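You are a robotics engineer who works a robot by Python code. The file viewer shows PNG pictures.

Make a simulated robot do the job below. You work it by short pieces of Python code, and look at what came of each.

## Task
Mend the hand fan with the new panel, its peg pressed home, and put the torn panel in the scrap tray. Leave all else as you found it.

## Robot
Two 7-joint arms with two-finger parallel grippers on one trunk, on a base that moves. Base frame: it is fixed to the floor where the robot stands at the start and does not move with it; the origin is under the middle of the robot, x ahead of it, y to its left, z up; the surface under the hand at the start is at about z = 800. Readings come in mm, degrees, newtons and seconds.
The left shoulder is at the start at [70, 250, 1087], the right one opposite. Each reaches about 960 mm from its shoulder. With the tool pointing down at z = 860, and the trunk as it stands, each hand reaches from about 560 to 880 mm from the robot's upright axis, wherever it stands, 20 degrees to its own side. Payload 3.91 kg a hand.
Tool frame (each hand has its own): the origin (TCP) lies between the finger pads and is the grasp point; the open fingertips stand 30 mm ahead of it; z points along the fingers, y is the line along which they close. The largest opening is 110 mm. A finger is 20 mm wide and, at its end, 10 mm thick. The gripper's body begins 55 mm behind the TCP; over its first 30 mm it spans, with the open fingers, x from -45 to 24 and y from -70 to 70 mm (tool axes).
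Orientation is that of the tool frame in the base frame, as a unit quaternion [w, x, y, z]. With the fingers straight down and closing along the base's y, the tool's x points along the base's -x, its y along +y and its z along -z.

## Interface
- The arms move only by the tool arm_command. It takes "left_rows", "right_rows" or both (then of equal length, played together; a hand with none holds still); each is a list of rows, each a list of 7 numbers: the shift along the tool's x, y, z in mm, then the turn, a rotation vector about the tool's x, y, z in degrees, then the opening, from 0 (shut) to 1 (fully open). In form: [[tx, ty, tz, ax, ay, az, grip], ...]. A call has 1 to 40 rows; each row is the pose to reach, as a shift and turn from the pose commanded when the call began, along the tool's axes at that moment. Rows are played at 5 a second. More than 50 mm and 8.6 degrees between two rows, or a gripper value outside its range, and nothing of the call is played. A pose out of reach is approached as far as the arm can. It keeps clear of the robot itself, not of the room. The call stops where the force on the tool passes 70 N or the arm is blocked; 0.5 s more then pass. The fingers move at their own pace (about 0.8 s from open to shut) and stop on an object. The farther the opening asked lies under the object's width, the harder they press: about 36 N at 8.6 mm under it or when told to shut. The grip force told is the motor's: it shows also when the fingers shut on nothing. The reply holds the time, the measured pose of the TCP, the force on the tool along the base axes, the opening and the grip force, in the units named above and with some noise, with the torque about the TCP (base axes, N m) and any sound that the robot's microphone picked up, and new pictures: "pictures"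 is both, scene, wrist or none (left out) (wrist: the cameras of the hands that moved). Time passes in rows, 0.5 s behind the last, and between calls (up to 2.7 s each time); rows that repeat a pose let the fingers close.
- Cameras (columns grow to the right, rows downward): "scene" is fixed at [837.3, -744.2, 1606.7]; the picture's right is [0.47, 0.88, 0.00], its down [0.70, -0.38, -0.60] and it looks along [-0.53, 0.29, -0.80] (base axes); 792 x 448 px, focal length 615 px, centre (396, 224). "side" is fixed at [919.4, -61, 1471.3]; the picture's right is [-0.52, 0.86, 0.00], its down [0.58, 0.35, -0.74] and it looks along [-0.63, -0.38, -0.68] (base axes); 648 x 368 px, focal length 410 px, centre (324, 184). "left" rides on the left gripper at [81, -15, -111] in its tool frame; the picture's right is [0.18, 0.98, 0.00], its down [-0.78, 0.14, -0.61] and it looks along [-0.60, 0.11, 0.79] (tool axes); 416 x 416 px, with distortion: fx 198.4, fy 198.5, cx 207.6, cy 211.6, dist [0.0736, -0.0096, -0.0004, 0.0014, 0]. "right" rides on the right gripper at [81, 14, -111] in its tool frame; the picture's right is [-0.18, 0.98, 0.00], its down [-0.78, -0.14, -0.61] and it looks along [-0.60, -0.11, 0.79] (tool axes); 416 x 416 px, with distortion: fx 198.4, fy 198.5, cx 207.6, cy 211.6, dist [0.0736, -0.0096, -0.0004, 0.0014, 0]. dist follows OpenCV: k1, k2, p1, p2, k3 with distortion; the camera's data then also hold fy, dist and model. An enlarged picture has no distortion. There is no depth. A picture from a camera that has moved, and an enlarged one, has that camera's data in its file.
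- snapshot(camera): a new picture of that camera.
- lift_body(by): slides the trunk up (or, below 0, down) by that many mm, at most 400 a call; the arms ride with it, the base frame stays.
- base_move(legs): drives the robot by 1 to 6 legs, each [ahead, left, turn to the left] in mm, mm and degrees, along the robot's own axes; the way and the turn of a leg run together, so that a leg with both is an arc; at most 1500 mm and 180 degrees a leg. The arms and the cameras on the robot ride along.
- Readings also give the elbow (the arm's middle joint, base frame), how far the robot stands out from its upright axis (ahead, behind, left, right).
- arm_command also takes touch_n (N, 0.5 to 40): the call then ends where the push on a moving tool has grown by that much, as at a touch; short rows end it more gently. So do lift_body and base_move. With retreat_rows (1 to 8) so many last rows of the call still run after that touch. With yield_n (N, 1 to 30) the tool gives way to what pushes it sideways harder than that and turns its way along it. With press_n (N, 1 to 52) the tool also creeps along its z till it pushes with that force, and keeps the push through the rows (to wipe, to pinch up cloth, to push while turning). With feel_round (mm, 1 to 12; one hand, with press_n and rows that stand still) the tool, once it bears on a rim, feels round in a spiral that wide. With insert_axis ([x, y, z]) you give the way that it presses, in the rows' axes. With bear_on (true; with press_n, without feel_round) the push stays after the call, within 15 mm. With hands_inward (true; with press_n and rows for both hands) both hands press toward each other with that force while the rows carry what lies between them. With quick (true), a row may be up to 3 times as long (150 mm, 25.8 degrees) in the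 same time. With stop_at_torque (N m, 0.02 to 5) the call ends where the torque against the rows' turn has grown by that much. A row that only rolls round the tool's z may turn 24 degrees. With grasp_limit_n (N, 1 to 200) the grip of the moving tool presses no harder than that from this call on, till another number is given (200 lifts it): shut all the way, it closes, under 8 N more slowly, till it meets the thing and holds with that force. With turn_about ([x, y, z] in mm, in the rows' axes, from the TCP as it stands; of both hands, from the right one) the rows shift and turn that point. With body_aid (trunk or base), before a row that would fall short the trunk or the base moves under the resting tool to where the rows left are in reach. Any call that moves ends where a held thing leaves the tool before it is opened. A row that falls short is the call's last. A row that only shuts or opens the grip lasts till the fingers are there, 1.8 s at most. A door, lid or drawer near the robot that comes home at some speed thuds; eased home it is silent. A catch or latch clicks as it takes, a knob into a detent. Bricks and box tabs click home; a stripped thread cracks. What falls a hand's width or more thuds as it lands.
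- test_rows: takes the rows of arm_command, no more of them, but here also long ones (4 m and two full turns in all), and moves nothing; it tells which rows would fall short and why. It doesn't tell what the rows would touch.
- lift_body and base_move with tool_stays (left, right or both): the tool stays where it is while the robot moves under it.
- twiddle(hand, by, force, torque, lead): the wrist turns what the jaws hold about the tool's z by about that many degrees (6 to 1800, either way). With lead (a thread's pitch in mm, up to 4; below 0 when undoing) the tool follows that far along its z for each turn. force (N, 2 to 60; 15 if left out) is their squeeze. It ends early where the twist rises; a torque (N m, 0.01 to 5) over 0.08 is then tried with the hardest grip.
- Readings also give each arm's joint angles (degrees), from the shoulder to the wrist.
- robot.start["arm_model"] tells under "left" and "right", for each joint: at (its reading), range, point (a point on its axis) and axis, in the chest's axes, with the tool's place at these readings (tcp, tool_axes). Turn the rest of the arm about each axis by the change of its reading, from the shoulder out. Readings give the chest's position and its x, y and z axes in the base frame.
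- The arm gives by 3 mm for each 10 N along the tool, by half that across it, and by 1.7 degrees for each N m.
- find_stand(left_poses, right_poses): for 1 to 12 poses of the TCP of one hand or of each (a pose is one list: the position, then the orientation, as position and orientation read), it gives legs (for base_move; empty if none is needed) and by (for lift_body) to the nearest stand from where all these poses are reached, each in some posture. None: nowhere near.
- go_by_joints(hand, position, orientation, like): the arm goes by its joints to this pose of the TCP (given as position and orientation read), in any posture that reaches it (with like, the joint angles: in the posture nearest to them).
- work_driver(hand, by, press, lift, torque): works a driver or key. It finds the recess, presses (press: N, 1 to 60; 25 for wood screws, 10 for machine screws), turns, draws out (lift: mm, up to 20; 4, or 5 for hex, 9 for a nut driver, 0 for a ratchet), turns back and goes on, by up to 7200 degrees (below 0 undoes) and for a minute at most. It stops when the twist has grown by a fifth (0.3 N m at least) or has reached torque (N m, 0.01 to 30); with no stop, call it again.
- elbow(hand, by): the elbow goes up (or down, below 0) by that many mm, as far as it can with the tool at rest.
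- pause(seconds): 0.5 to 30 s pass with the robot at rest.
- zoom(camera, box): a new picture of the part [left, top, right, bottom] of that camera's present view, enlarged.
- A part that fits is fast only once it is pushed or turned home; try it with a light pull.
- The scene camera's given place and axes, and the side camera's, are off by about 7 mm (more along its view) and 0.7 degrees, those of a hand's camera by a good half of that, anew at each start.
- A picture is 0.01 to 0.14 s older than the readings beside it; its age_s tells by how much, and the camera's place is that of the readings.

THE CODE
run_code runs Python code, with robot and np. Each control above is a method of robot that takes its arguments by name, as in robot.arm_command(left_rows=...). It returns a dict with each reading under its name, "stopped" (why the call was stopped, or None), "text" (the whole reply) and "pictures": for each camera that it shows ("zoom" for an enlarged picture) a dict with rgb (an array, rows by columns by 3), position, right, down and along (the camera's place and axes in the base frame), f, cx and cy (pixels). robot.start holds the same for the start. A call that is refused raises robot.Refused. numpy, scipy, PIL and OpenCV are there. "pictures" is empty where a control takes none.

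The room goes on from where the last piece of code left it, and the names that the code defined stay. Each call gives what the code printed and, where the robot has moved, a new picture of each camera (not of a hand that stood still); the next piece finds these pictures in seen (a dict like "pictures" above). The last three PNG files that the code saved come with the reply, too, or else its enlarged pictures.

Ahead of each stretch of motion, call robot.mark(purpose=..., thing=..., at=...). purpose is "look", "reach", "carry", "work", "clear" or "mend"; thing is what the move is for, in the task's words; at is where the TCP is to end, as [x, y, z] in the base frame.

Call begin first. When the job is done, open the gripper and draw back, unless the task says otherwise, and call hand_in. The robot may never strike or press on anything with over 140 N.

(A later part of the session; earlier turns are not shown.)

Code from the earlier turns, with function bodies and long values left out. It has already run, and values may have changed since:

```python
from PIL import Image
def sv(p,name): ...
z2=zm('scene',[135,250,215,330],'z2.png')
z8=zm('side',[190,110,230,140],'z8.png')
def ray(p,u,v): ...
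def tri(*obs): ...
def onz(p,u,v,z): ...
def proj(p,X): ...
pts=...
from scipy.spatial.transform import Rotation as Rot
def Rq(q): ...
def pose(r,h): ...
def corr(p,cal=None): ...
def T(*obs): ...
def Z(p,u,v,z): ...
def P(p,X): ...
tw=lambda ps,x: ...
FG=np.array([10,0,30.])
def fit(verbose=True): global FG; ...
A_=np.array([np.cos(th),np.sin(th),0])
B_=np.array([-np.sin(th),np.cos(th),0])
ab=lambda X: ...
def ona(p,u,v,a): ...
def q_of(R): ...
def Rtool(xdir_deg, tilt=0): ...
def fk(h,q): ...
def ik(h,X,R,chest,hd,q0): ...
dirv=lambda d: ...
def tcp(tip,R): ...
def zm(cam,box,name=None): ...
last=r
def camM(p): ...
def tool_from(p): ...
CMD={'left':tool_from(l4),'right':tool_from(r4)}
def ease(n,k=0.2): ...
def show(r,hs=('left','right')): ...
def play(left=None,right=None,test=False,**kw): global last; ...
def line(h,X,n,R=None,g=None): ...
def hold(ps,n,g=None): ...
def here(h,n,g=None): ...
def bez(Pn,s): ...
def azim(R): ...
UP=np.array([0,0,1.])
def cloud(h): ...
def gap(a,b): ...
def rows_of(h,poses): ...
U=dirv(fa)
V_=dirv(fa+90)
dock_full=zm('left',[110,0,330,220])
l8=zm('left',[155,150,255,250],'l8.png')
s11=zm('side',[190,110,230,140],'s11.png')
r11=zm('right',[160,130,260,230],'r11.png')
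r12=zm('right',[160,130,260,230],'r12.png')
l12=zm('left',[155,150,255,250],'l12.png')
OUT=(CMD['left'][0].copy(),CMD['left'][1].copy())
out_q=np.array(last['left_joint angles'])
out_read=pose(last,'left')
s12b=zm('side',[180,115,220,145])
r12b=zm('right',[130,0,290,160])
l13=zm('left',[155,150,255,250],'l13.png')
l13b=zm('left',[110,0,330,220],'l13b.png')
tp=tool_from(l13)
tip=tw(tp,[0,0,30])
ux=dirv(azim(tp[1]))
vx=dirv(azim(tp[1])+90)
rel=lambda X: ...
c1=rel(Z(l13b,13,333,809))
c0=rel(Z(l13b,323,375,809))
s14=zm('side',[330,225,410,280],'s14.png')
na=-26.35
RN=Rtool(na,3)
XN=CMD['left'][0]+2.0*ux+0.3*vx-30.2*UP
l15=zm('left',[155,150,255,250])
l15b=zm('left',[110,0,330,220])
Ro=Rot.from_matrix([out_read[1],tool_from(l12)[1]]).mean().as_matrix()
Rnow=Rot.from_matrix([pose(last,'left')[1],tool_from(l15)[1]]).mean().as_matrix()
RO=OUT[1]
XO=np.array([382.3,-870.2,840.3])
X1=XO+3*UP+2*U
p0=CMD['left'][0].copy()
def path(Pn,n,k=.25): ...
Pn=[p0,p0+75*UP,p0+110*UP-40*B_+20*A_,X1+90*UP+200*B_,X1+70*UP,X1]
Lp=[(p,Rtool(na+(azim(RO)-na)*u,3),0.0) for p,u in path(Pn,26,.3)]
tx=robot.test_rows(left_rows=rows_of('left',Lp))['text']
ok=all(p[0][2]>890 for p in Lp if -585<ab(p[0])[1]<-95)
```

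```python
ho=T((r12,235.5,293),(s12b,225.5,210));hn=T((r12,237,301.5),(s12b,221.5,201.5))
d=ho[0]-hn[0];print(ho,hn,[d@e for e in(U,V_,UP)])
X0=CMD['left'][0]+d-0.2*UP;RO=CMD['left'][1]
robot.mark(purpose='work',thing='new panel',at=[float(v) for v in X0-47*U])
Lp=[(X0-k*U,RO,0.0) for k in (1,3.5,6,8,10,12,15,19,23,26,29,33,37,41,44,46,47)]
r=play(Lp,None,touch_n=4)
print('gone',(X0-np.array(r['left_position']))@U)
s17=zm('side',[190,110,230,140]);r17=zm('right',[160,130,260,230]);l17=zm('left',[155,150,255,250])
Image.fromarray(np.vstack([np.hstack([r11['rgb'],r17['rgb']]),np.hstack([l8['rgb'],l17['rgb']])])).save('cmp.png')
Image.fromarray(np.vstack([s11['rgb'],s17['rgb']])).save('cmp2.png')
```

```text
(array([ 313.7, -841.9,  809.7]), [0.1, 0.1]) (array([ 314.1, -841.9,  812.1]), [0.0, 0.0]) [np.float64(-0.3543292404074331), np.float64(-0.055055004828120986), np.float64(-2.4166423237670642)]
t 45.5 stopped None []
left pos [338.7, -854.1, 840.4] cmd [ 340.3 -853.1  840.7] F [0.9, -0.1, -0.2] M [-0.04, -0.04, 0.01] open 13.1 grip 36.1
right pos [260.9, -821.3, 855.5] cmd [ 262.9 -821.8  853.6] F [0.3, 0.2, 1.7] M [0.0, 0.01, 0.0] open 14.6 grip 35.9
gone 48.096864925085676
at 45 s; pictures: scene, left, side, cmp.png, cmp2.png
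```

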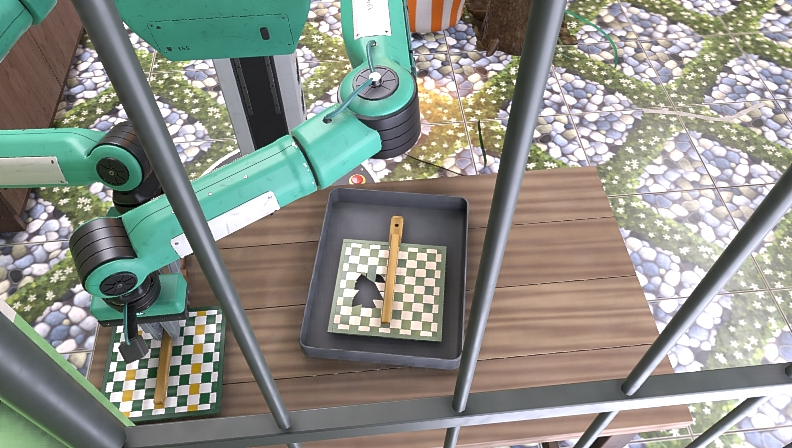

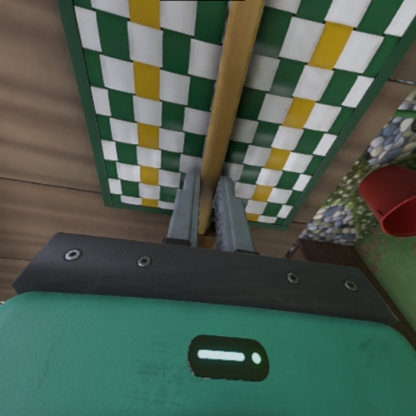

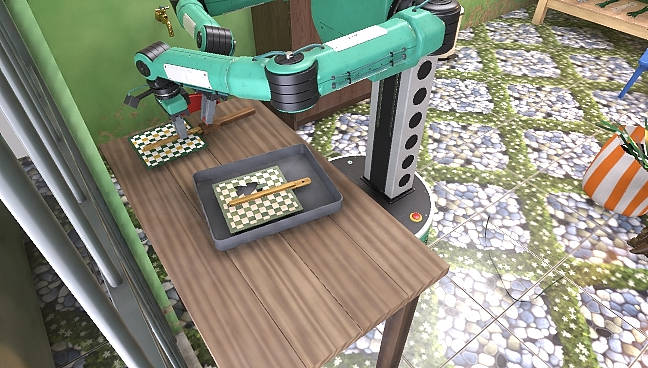

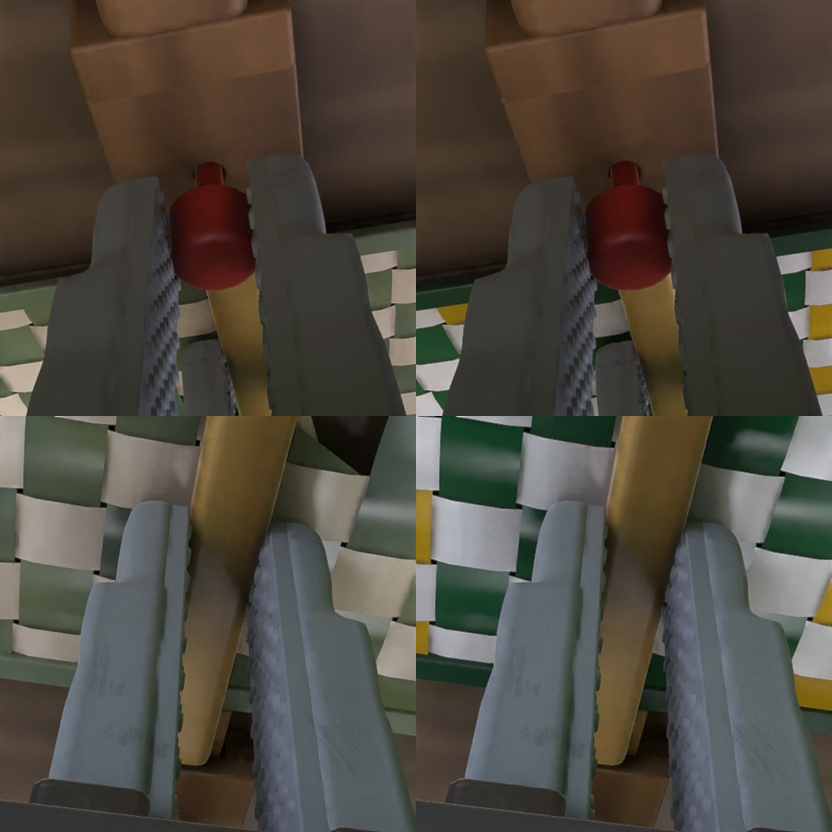

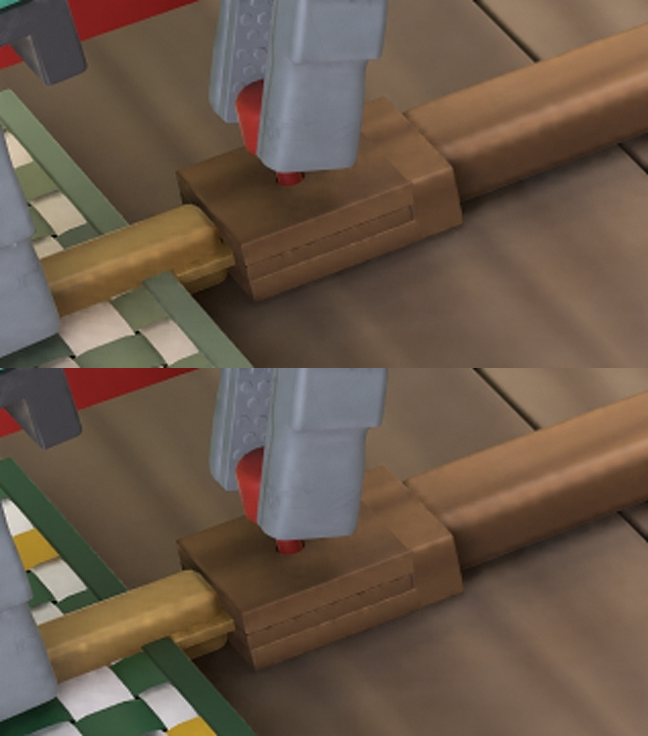

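```python
p0=CMD['right'][0].copy();RRc=CMD['right'][1]
robot.mark(purpose='work',thing='peg',at=[float(v) for v in p0-5.6*UP])
Rp=[(p0-k*UP,RRc,0.0) for k in (0.3,1.3,2.5,3.7,4.8,5.6)]
Lp=[(CMD['left'][0]-0.4*U,RO,0.0)]*6
r=play(Lp,Rp,touch_n=10)
s18=zm('side',[190,110,230,140],'s18.png');r18=zm('right',[160,130,260,230],'r18.png');g4=zm('side',[150,70,250,145],'g4.png')
```

```text
t 46.9 stopped None []
left pos [338.7, -851.8, 839.0] cmd [ 339.9 -853.   840.7] F [1.4, -0.9, -0.6] M [-0.03, -0.08, 0.04] open 13.1 grip 35.6
right pos [261.5, -820.5, 850.9] cmd [ 262.9 -821.8  848. ] F [-1.1, 0.8, 2.5] M [0.04, 0.01, -0.03] open 14.6 grip 36.6
at 47 s; pictures: scene, right, side, s18.png, r18.png, g4.png
```

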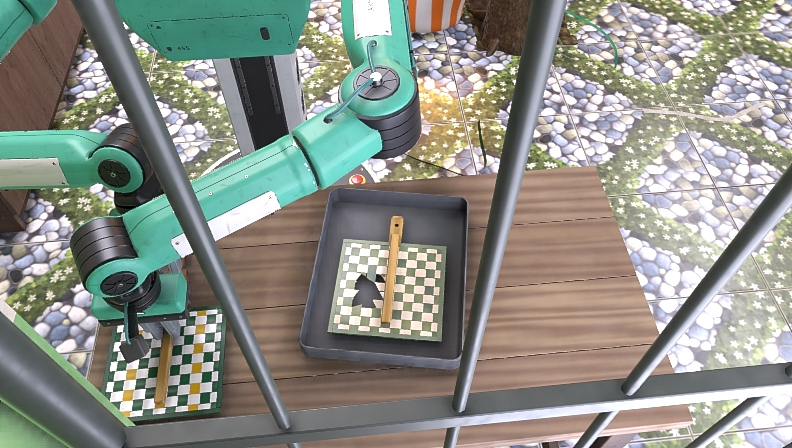

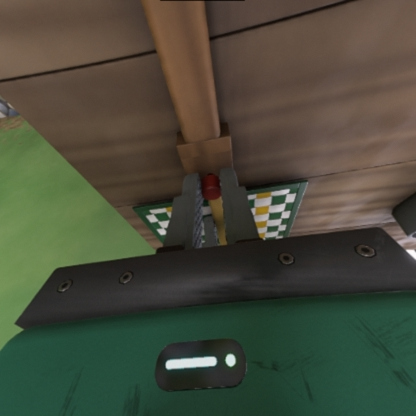

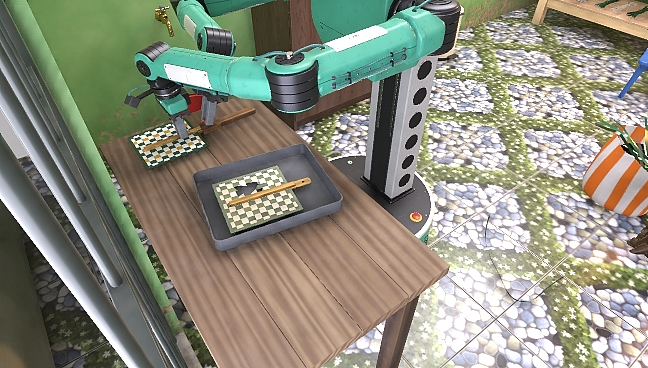

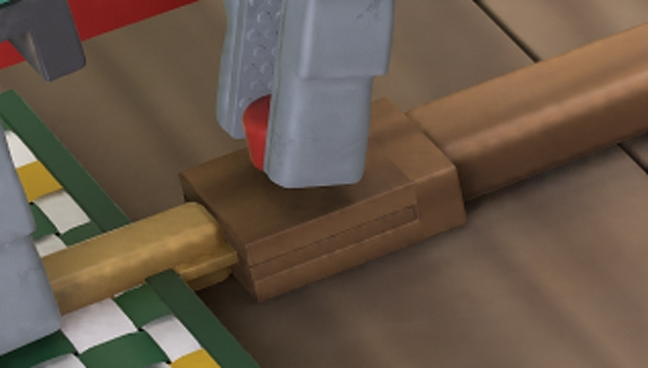

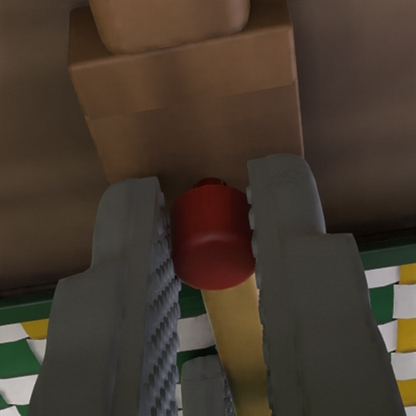

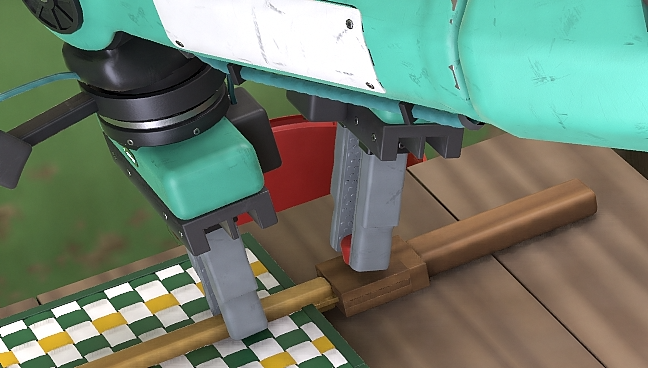

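```python
p0=CMD['right'][0].copy();g=21/110
X1=p0+21*UP+4.0*U
robot.mark(purpose='reach',thing='peg',at=[float(v) for v in X1])
Rp=here('right',3,g)+[(p0+7*UP+1*U,RRc,g),(p0+16*UP+3*U,RRc,g),(X1,RRc,g),(X1,RRc,g),(X1,RRc,0.0)]
r=play(None,Rp)
s19=zm('side',[190,110,230,140],'s19.png')
if r['right_opening']<3 and not r['stopped']:
    robot.mark(purpose='work',thing='peg',at=[float(v) for v in X1-10*UP])
    r=play(None,[(X1-k*UP,RRc,0.0) for k in (3,5,7,9,11,12.5,14,15.5,17,18.5)],touch_n=22)
    s20=zm('side',[190,110,230,140]);r20=zm('right',[160,130,260,230],'r20.png')
    Image.fromarray(np.vstack([z8['rgb'],s20['rgb']])).save('cmp2.png')
```

```text
t 49.2 stopped None []
left pos [338.4, -851.7, 839.0] cmd [ 339.9 -853.   840.7] F [-0.1, -0.2, 0.1] M [-0.03, -0.05, 0.01] open 13.1 grip 36.3
right pos [267.2, -823.0, 870.7] cmd [ 266.6 -823.3  869. ] F [-0.1, 0.7, -0.4] M [0.02, 0.0, 0.01] open 0.2 grip 24.6
t 51.4 stopped None ['heard: snap']
left pos [338.2, -851.7, 839.1] cmd [ 339.9 -853.   840.7] F [1.2, -0.7, -0.5] M [0.01, -0.04, 0.03] open 13.1 grip 36.2
right pos [265.3, -823.7, 859.6] cmd [ 266.6 -823.3  850.5] F [-1.5, -1.6, 14.2] M [-0.02, 0.03, -0.02] open 0.2 grip 25.3
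at 51 s; pictures: scene, right, side, s19.png, r20.png, cmp2.png
```

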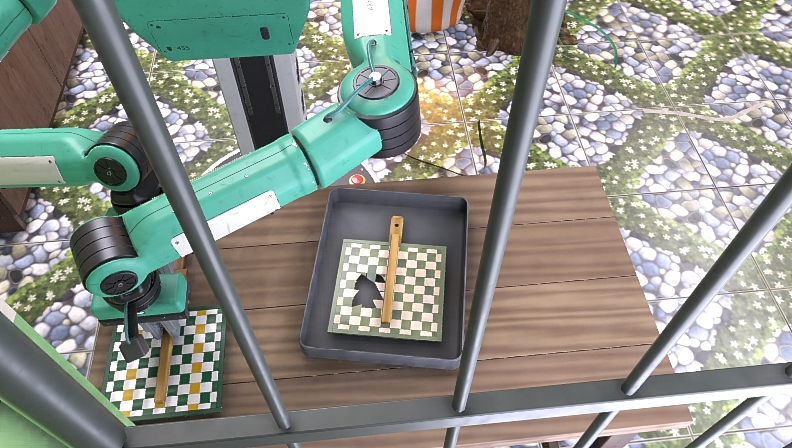

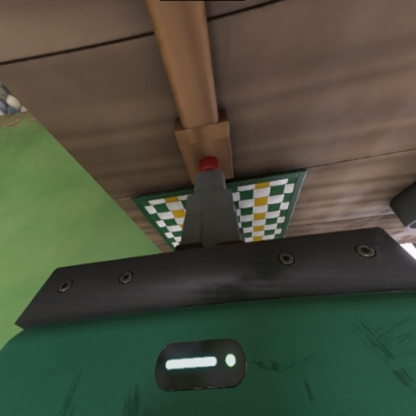

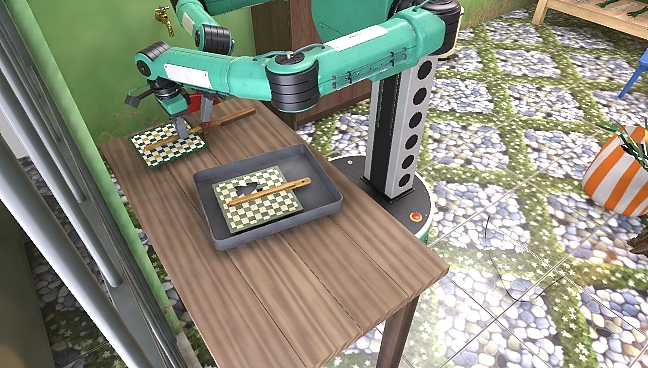

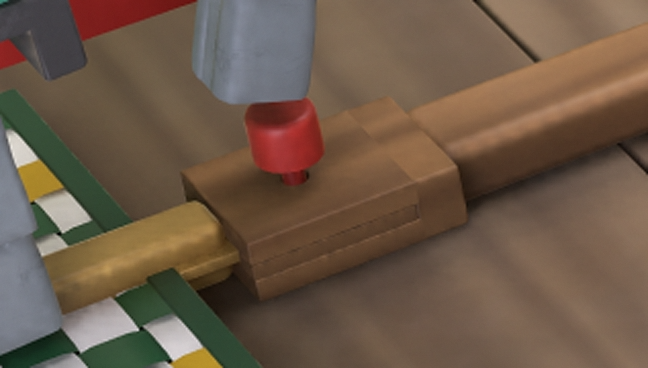

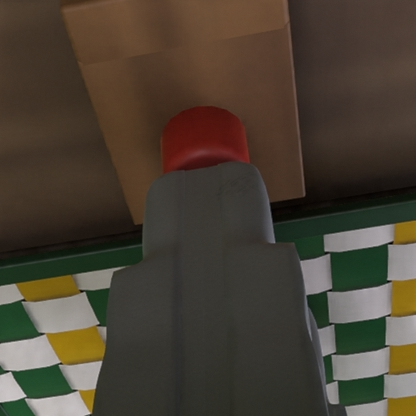

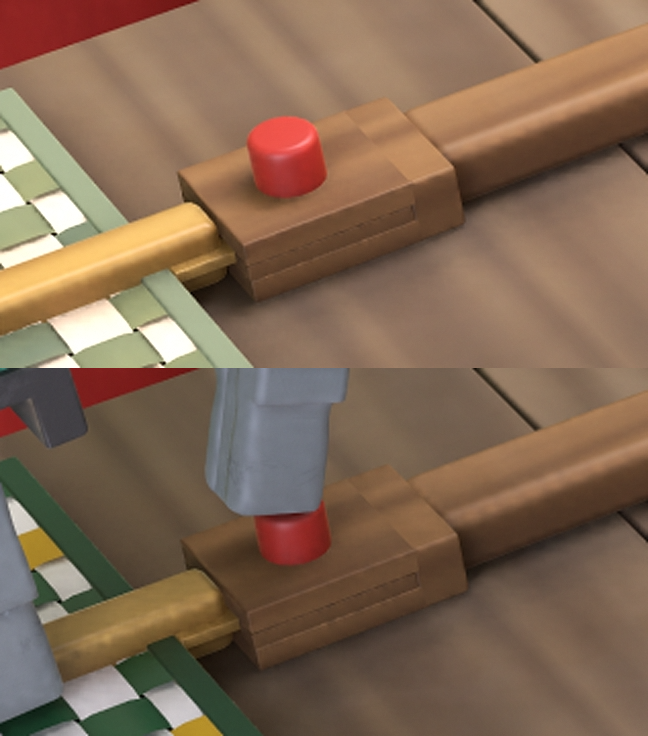

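```python
pl=CMD['left'][0].copy()
robot.mark(purpose='work',thing='new panel',at=[float(v) for v in pl+2.5*U])
r=play([(pl+k*U,RO,0.0) for k in (1,2,2.5,2.5,2.5)],None)
s21=zm('side',[190,110,230,140])
Image.fromarray(np.vstack([s20['rgb'],s21['rgb']])).save('cmp2.png')
```

```text
t 52.5 stopped None []
left pos [339.0, -853.2, 841.5] cmd [ 342.2 -853.9  840.7] F [-1.7, 1.4, -0.9] M [0.07, 0.04, -0.04] open 13.1 grip 36.2
right pos [265.2, -823.6, 859.5] cmd [ 266.6 -823.3  850.5] F [-0.6, -1.8, 14.1] M [-0.05, 0.04, -0.02] open 0.2 grip 24.4
at 53 s; pictures: scene, side, cmp2.png
```

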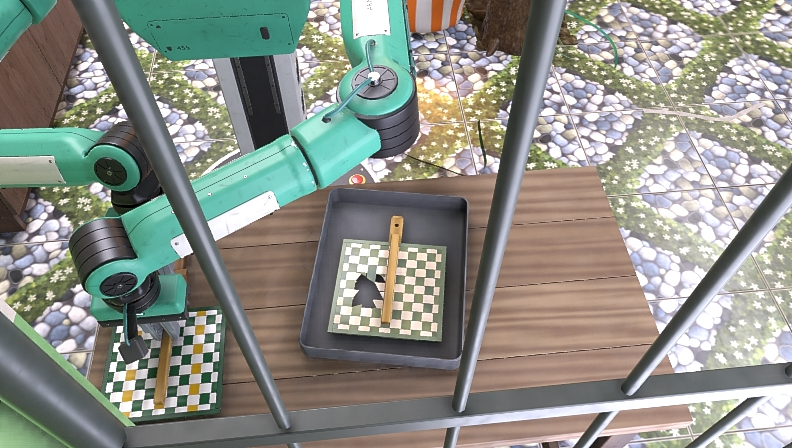

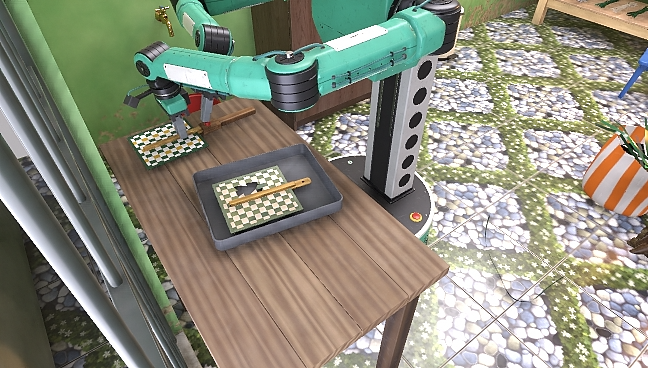

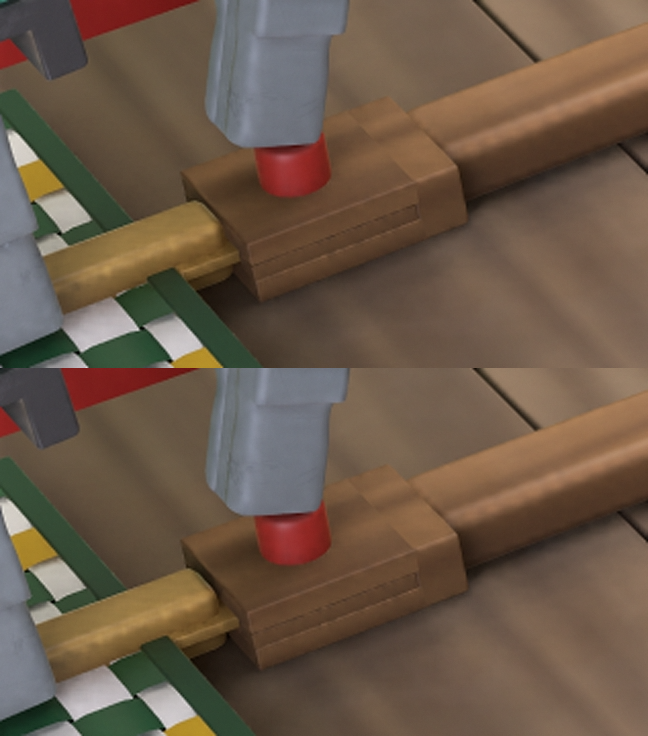

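```python
pr=CMD['right'][0].copy()
EL=pl+125*UP+110*V_;ER=pr+115*UP-60*U-90*V_
Lp=[(pl,RO,0.0)]*2+[(pl,RO,.3)]*3+[(bez([pl,pl+80*UP,EL],u),RO,.3+.7*u) for u in ease(8,.3)]
Rp=[(pr,RRc,0.0)]*3+[(pr+4*UP,RRc,0.0),(pr+10*UP,RRc,0.0)]+[(bez([pr+12*UP,pr+80*UP-35*U,ER],u),RRc,max(0,(u-.2)/.8)) for u in ease(8,.3)]
Lp=[(p,R,min(1.0,g)) for p,R,g in Lp];Rp=[(p,R,min(1.0,g)) for p,R,g in Rp]
print([round(gap(a,b)) for a,b in zip(Lp,Rp)])
tx=robot.test_rows(left_rows=rows_of('left',Lp),right_rows=rows_of('right',Rp))['text'];print(tx)
if 'would fall short' not in tx:
    robot.mark(purpose='clear',thing='hand fan',at=[float(v) for v in EL])
    r=play(Lp,Rp)
    s22=zm('side',[190,110,230,140]);c22=zm('scene',[135,250,215,330]);t22=zm('side',[110,90,355,260],'t22.png')
    Image.fromarray(np.vstack([z8['rgb'],s22['rgb']])).save('cmp2.png');Image.fromarray(np.vstack([z2['rgb'],c22['rgb']])).save('cmp.png')
```

```text
[12, 12, 12, 13, 13, 15, 23, 34, 45, 57, 71, 97, 109]
every row is in reach
t 55.9 stopped None []
left pos [380.5, -751.3, 966.3] cmd [ 381.5 -751.1  965.7] F [0.3, -0.2, -0.1] M [0.02, -0.02, 0.0] open 109.9 grip 0.1
right pos [176.9, -882.0, 967.4] cmd [ 177.1 -884.   965.5] F [-0.5, -0.2, 0.6] M [-0.03, -0.02, -0.02] open 109.8 grip 0.1
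at 56 s; pictures: scene, right, left, side, t22.png, cmp2.png, cmp.png
```

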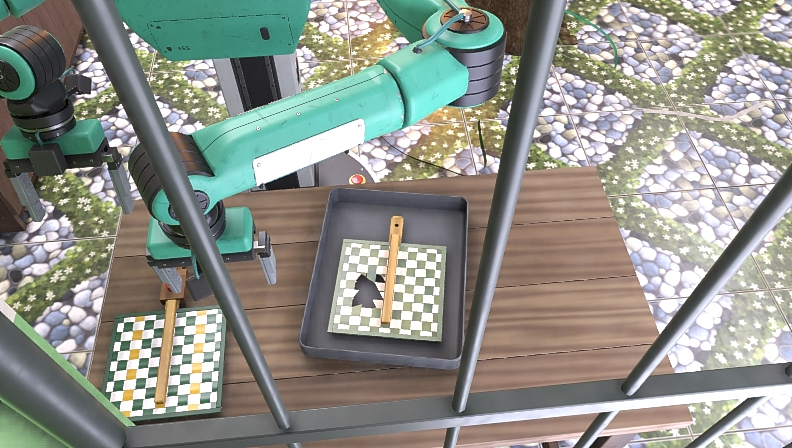

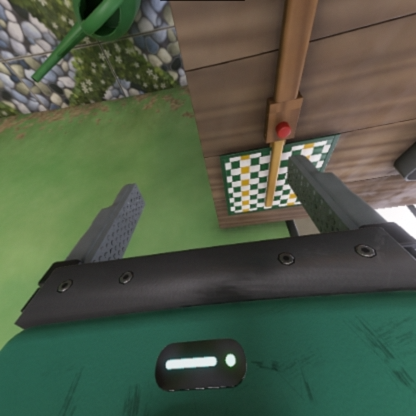

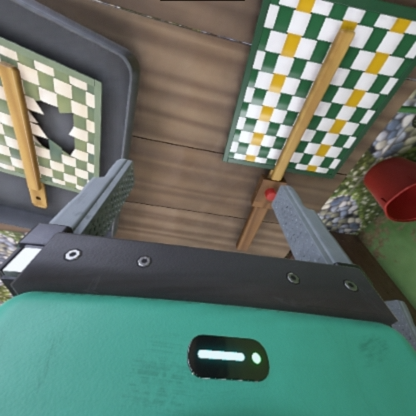

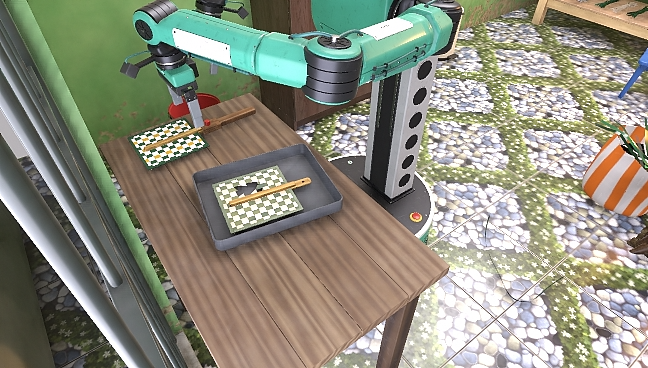

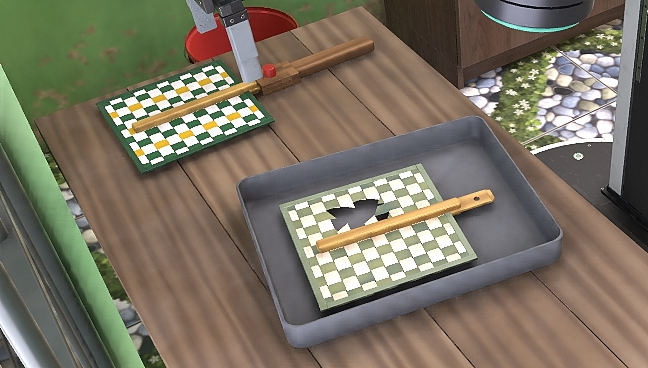

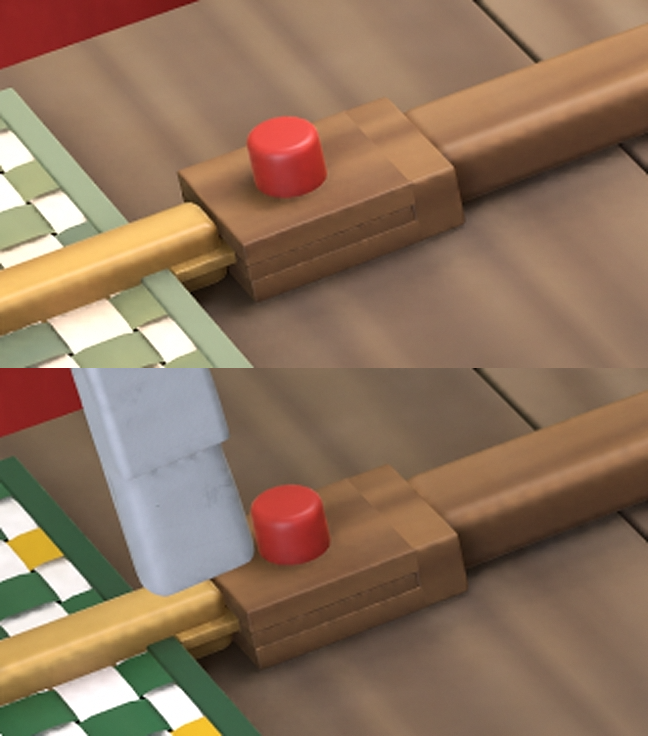

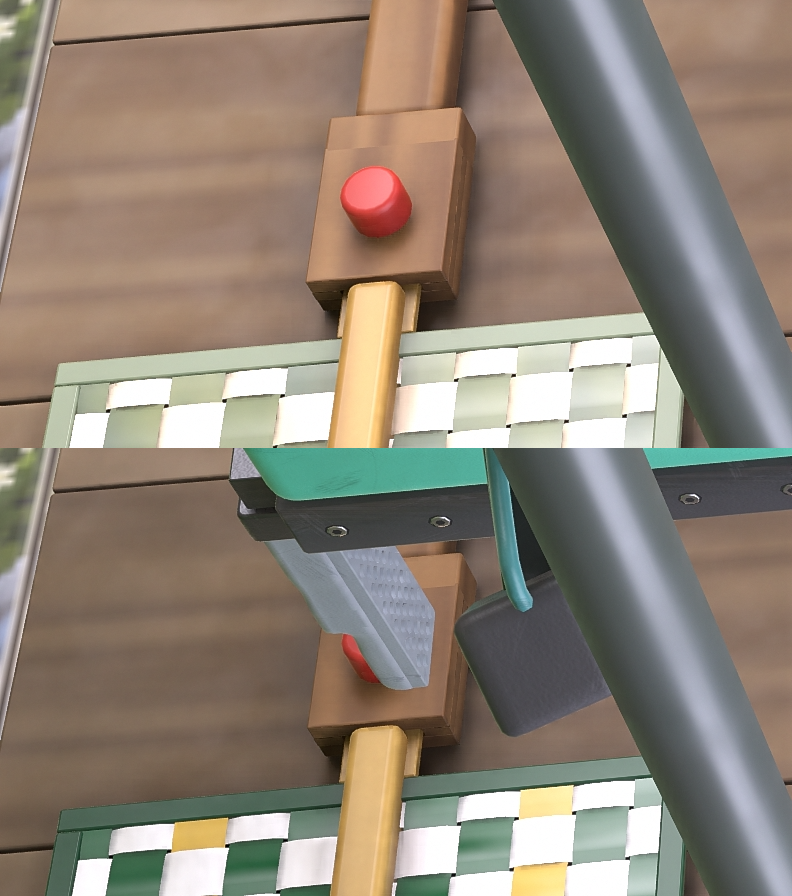

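Request:
hand_in()

```text
Handed in.
```

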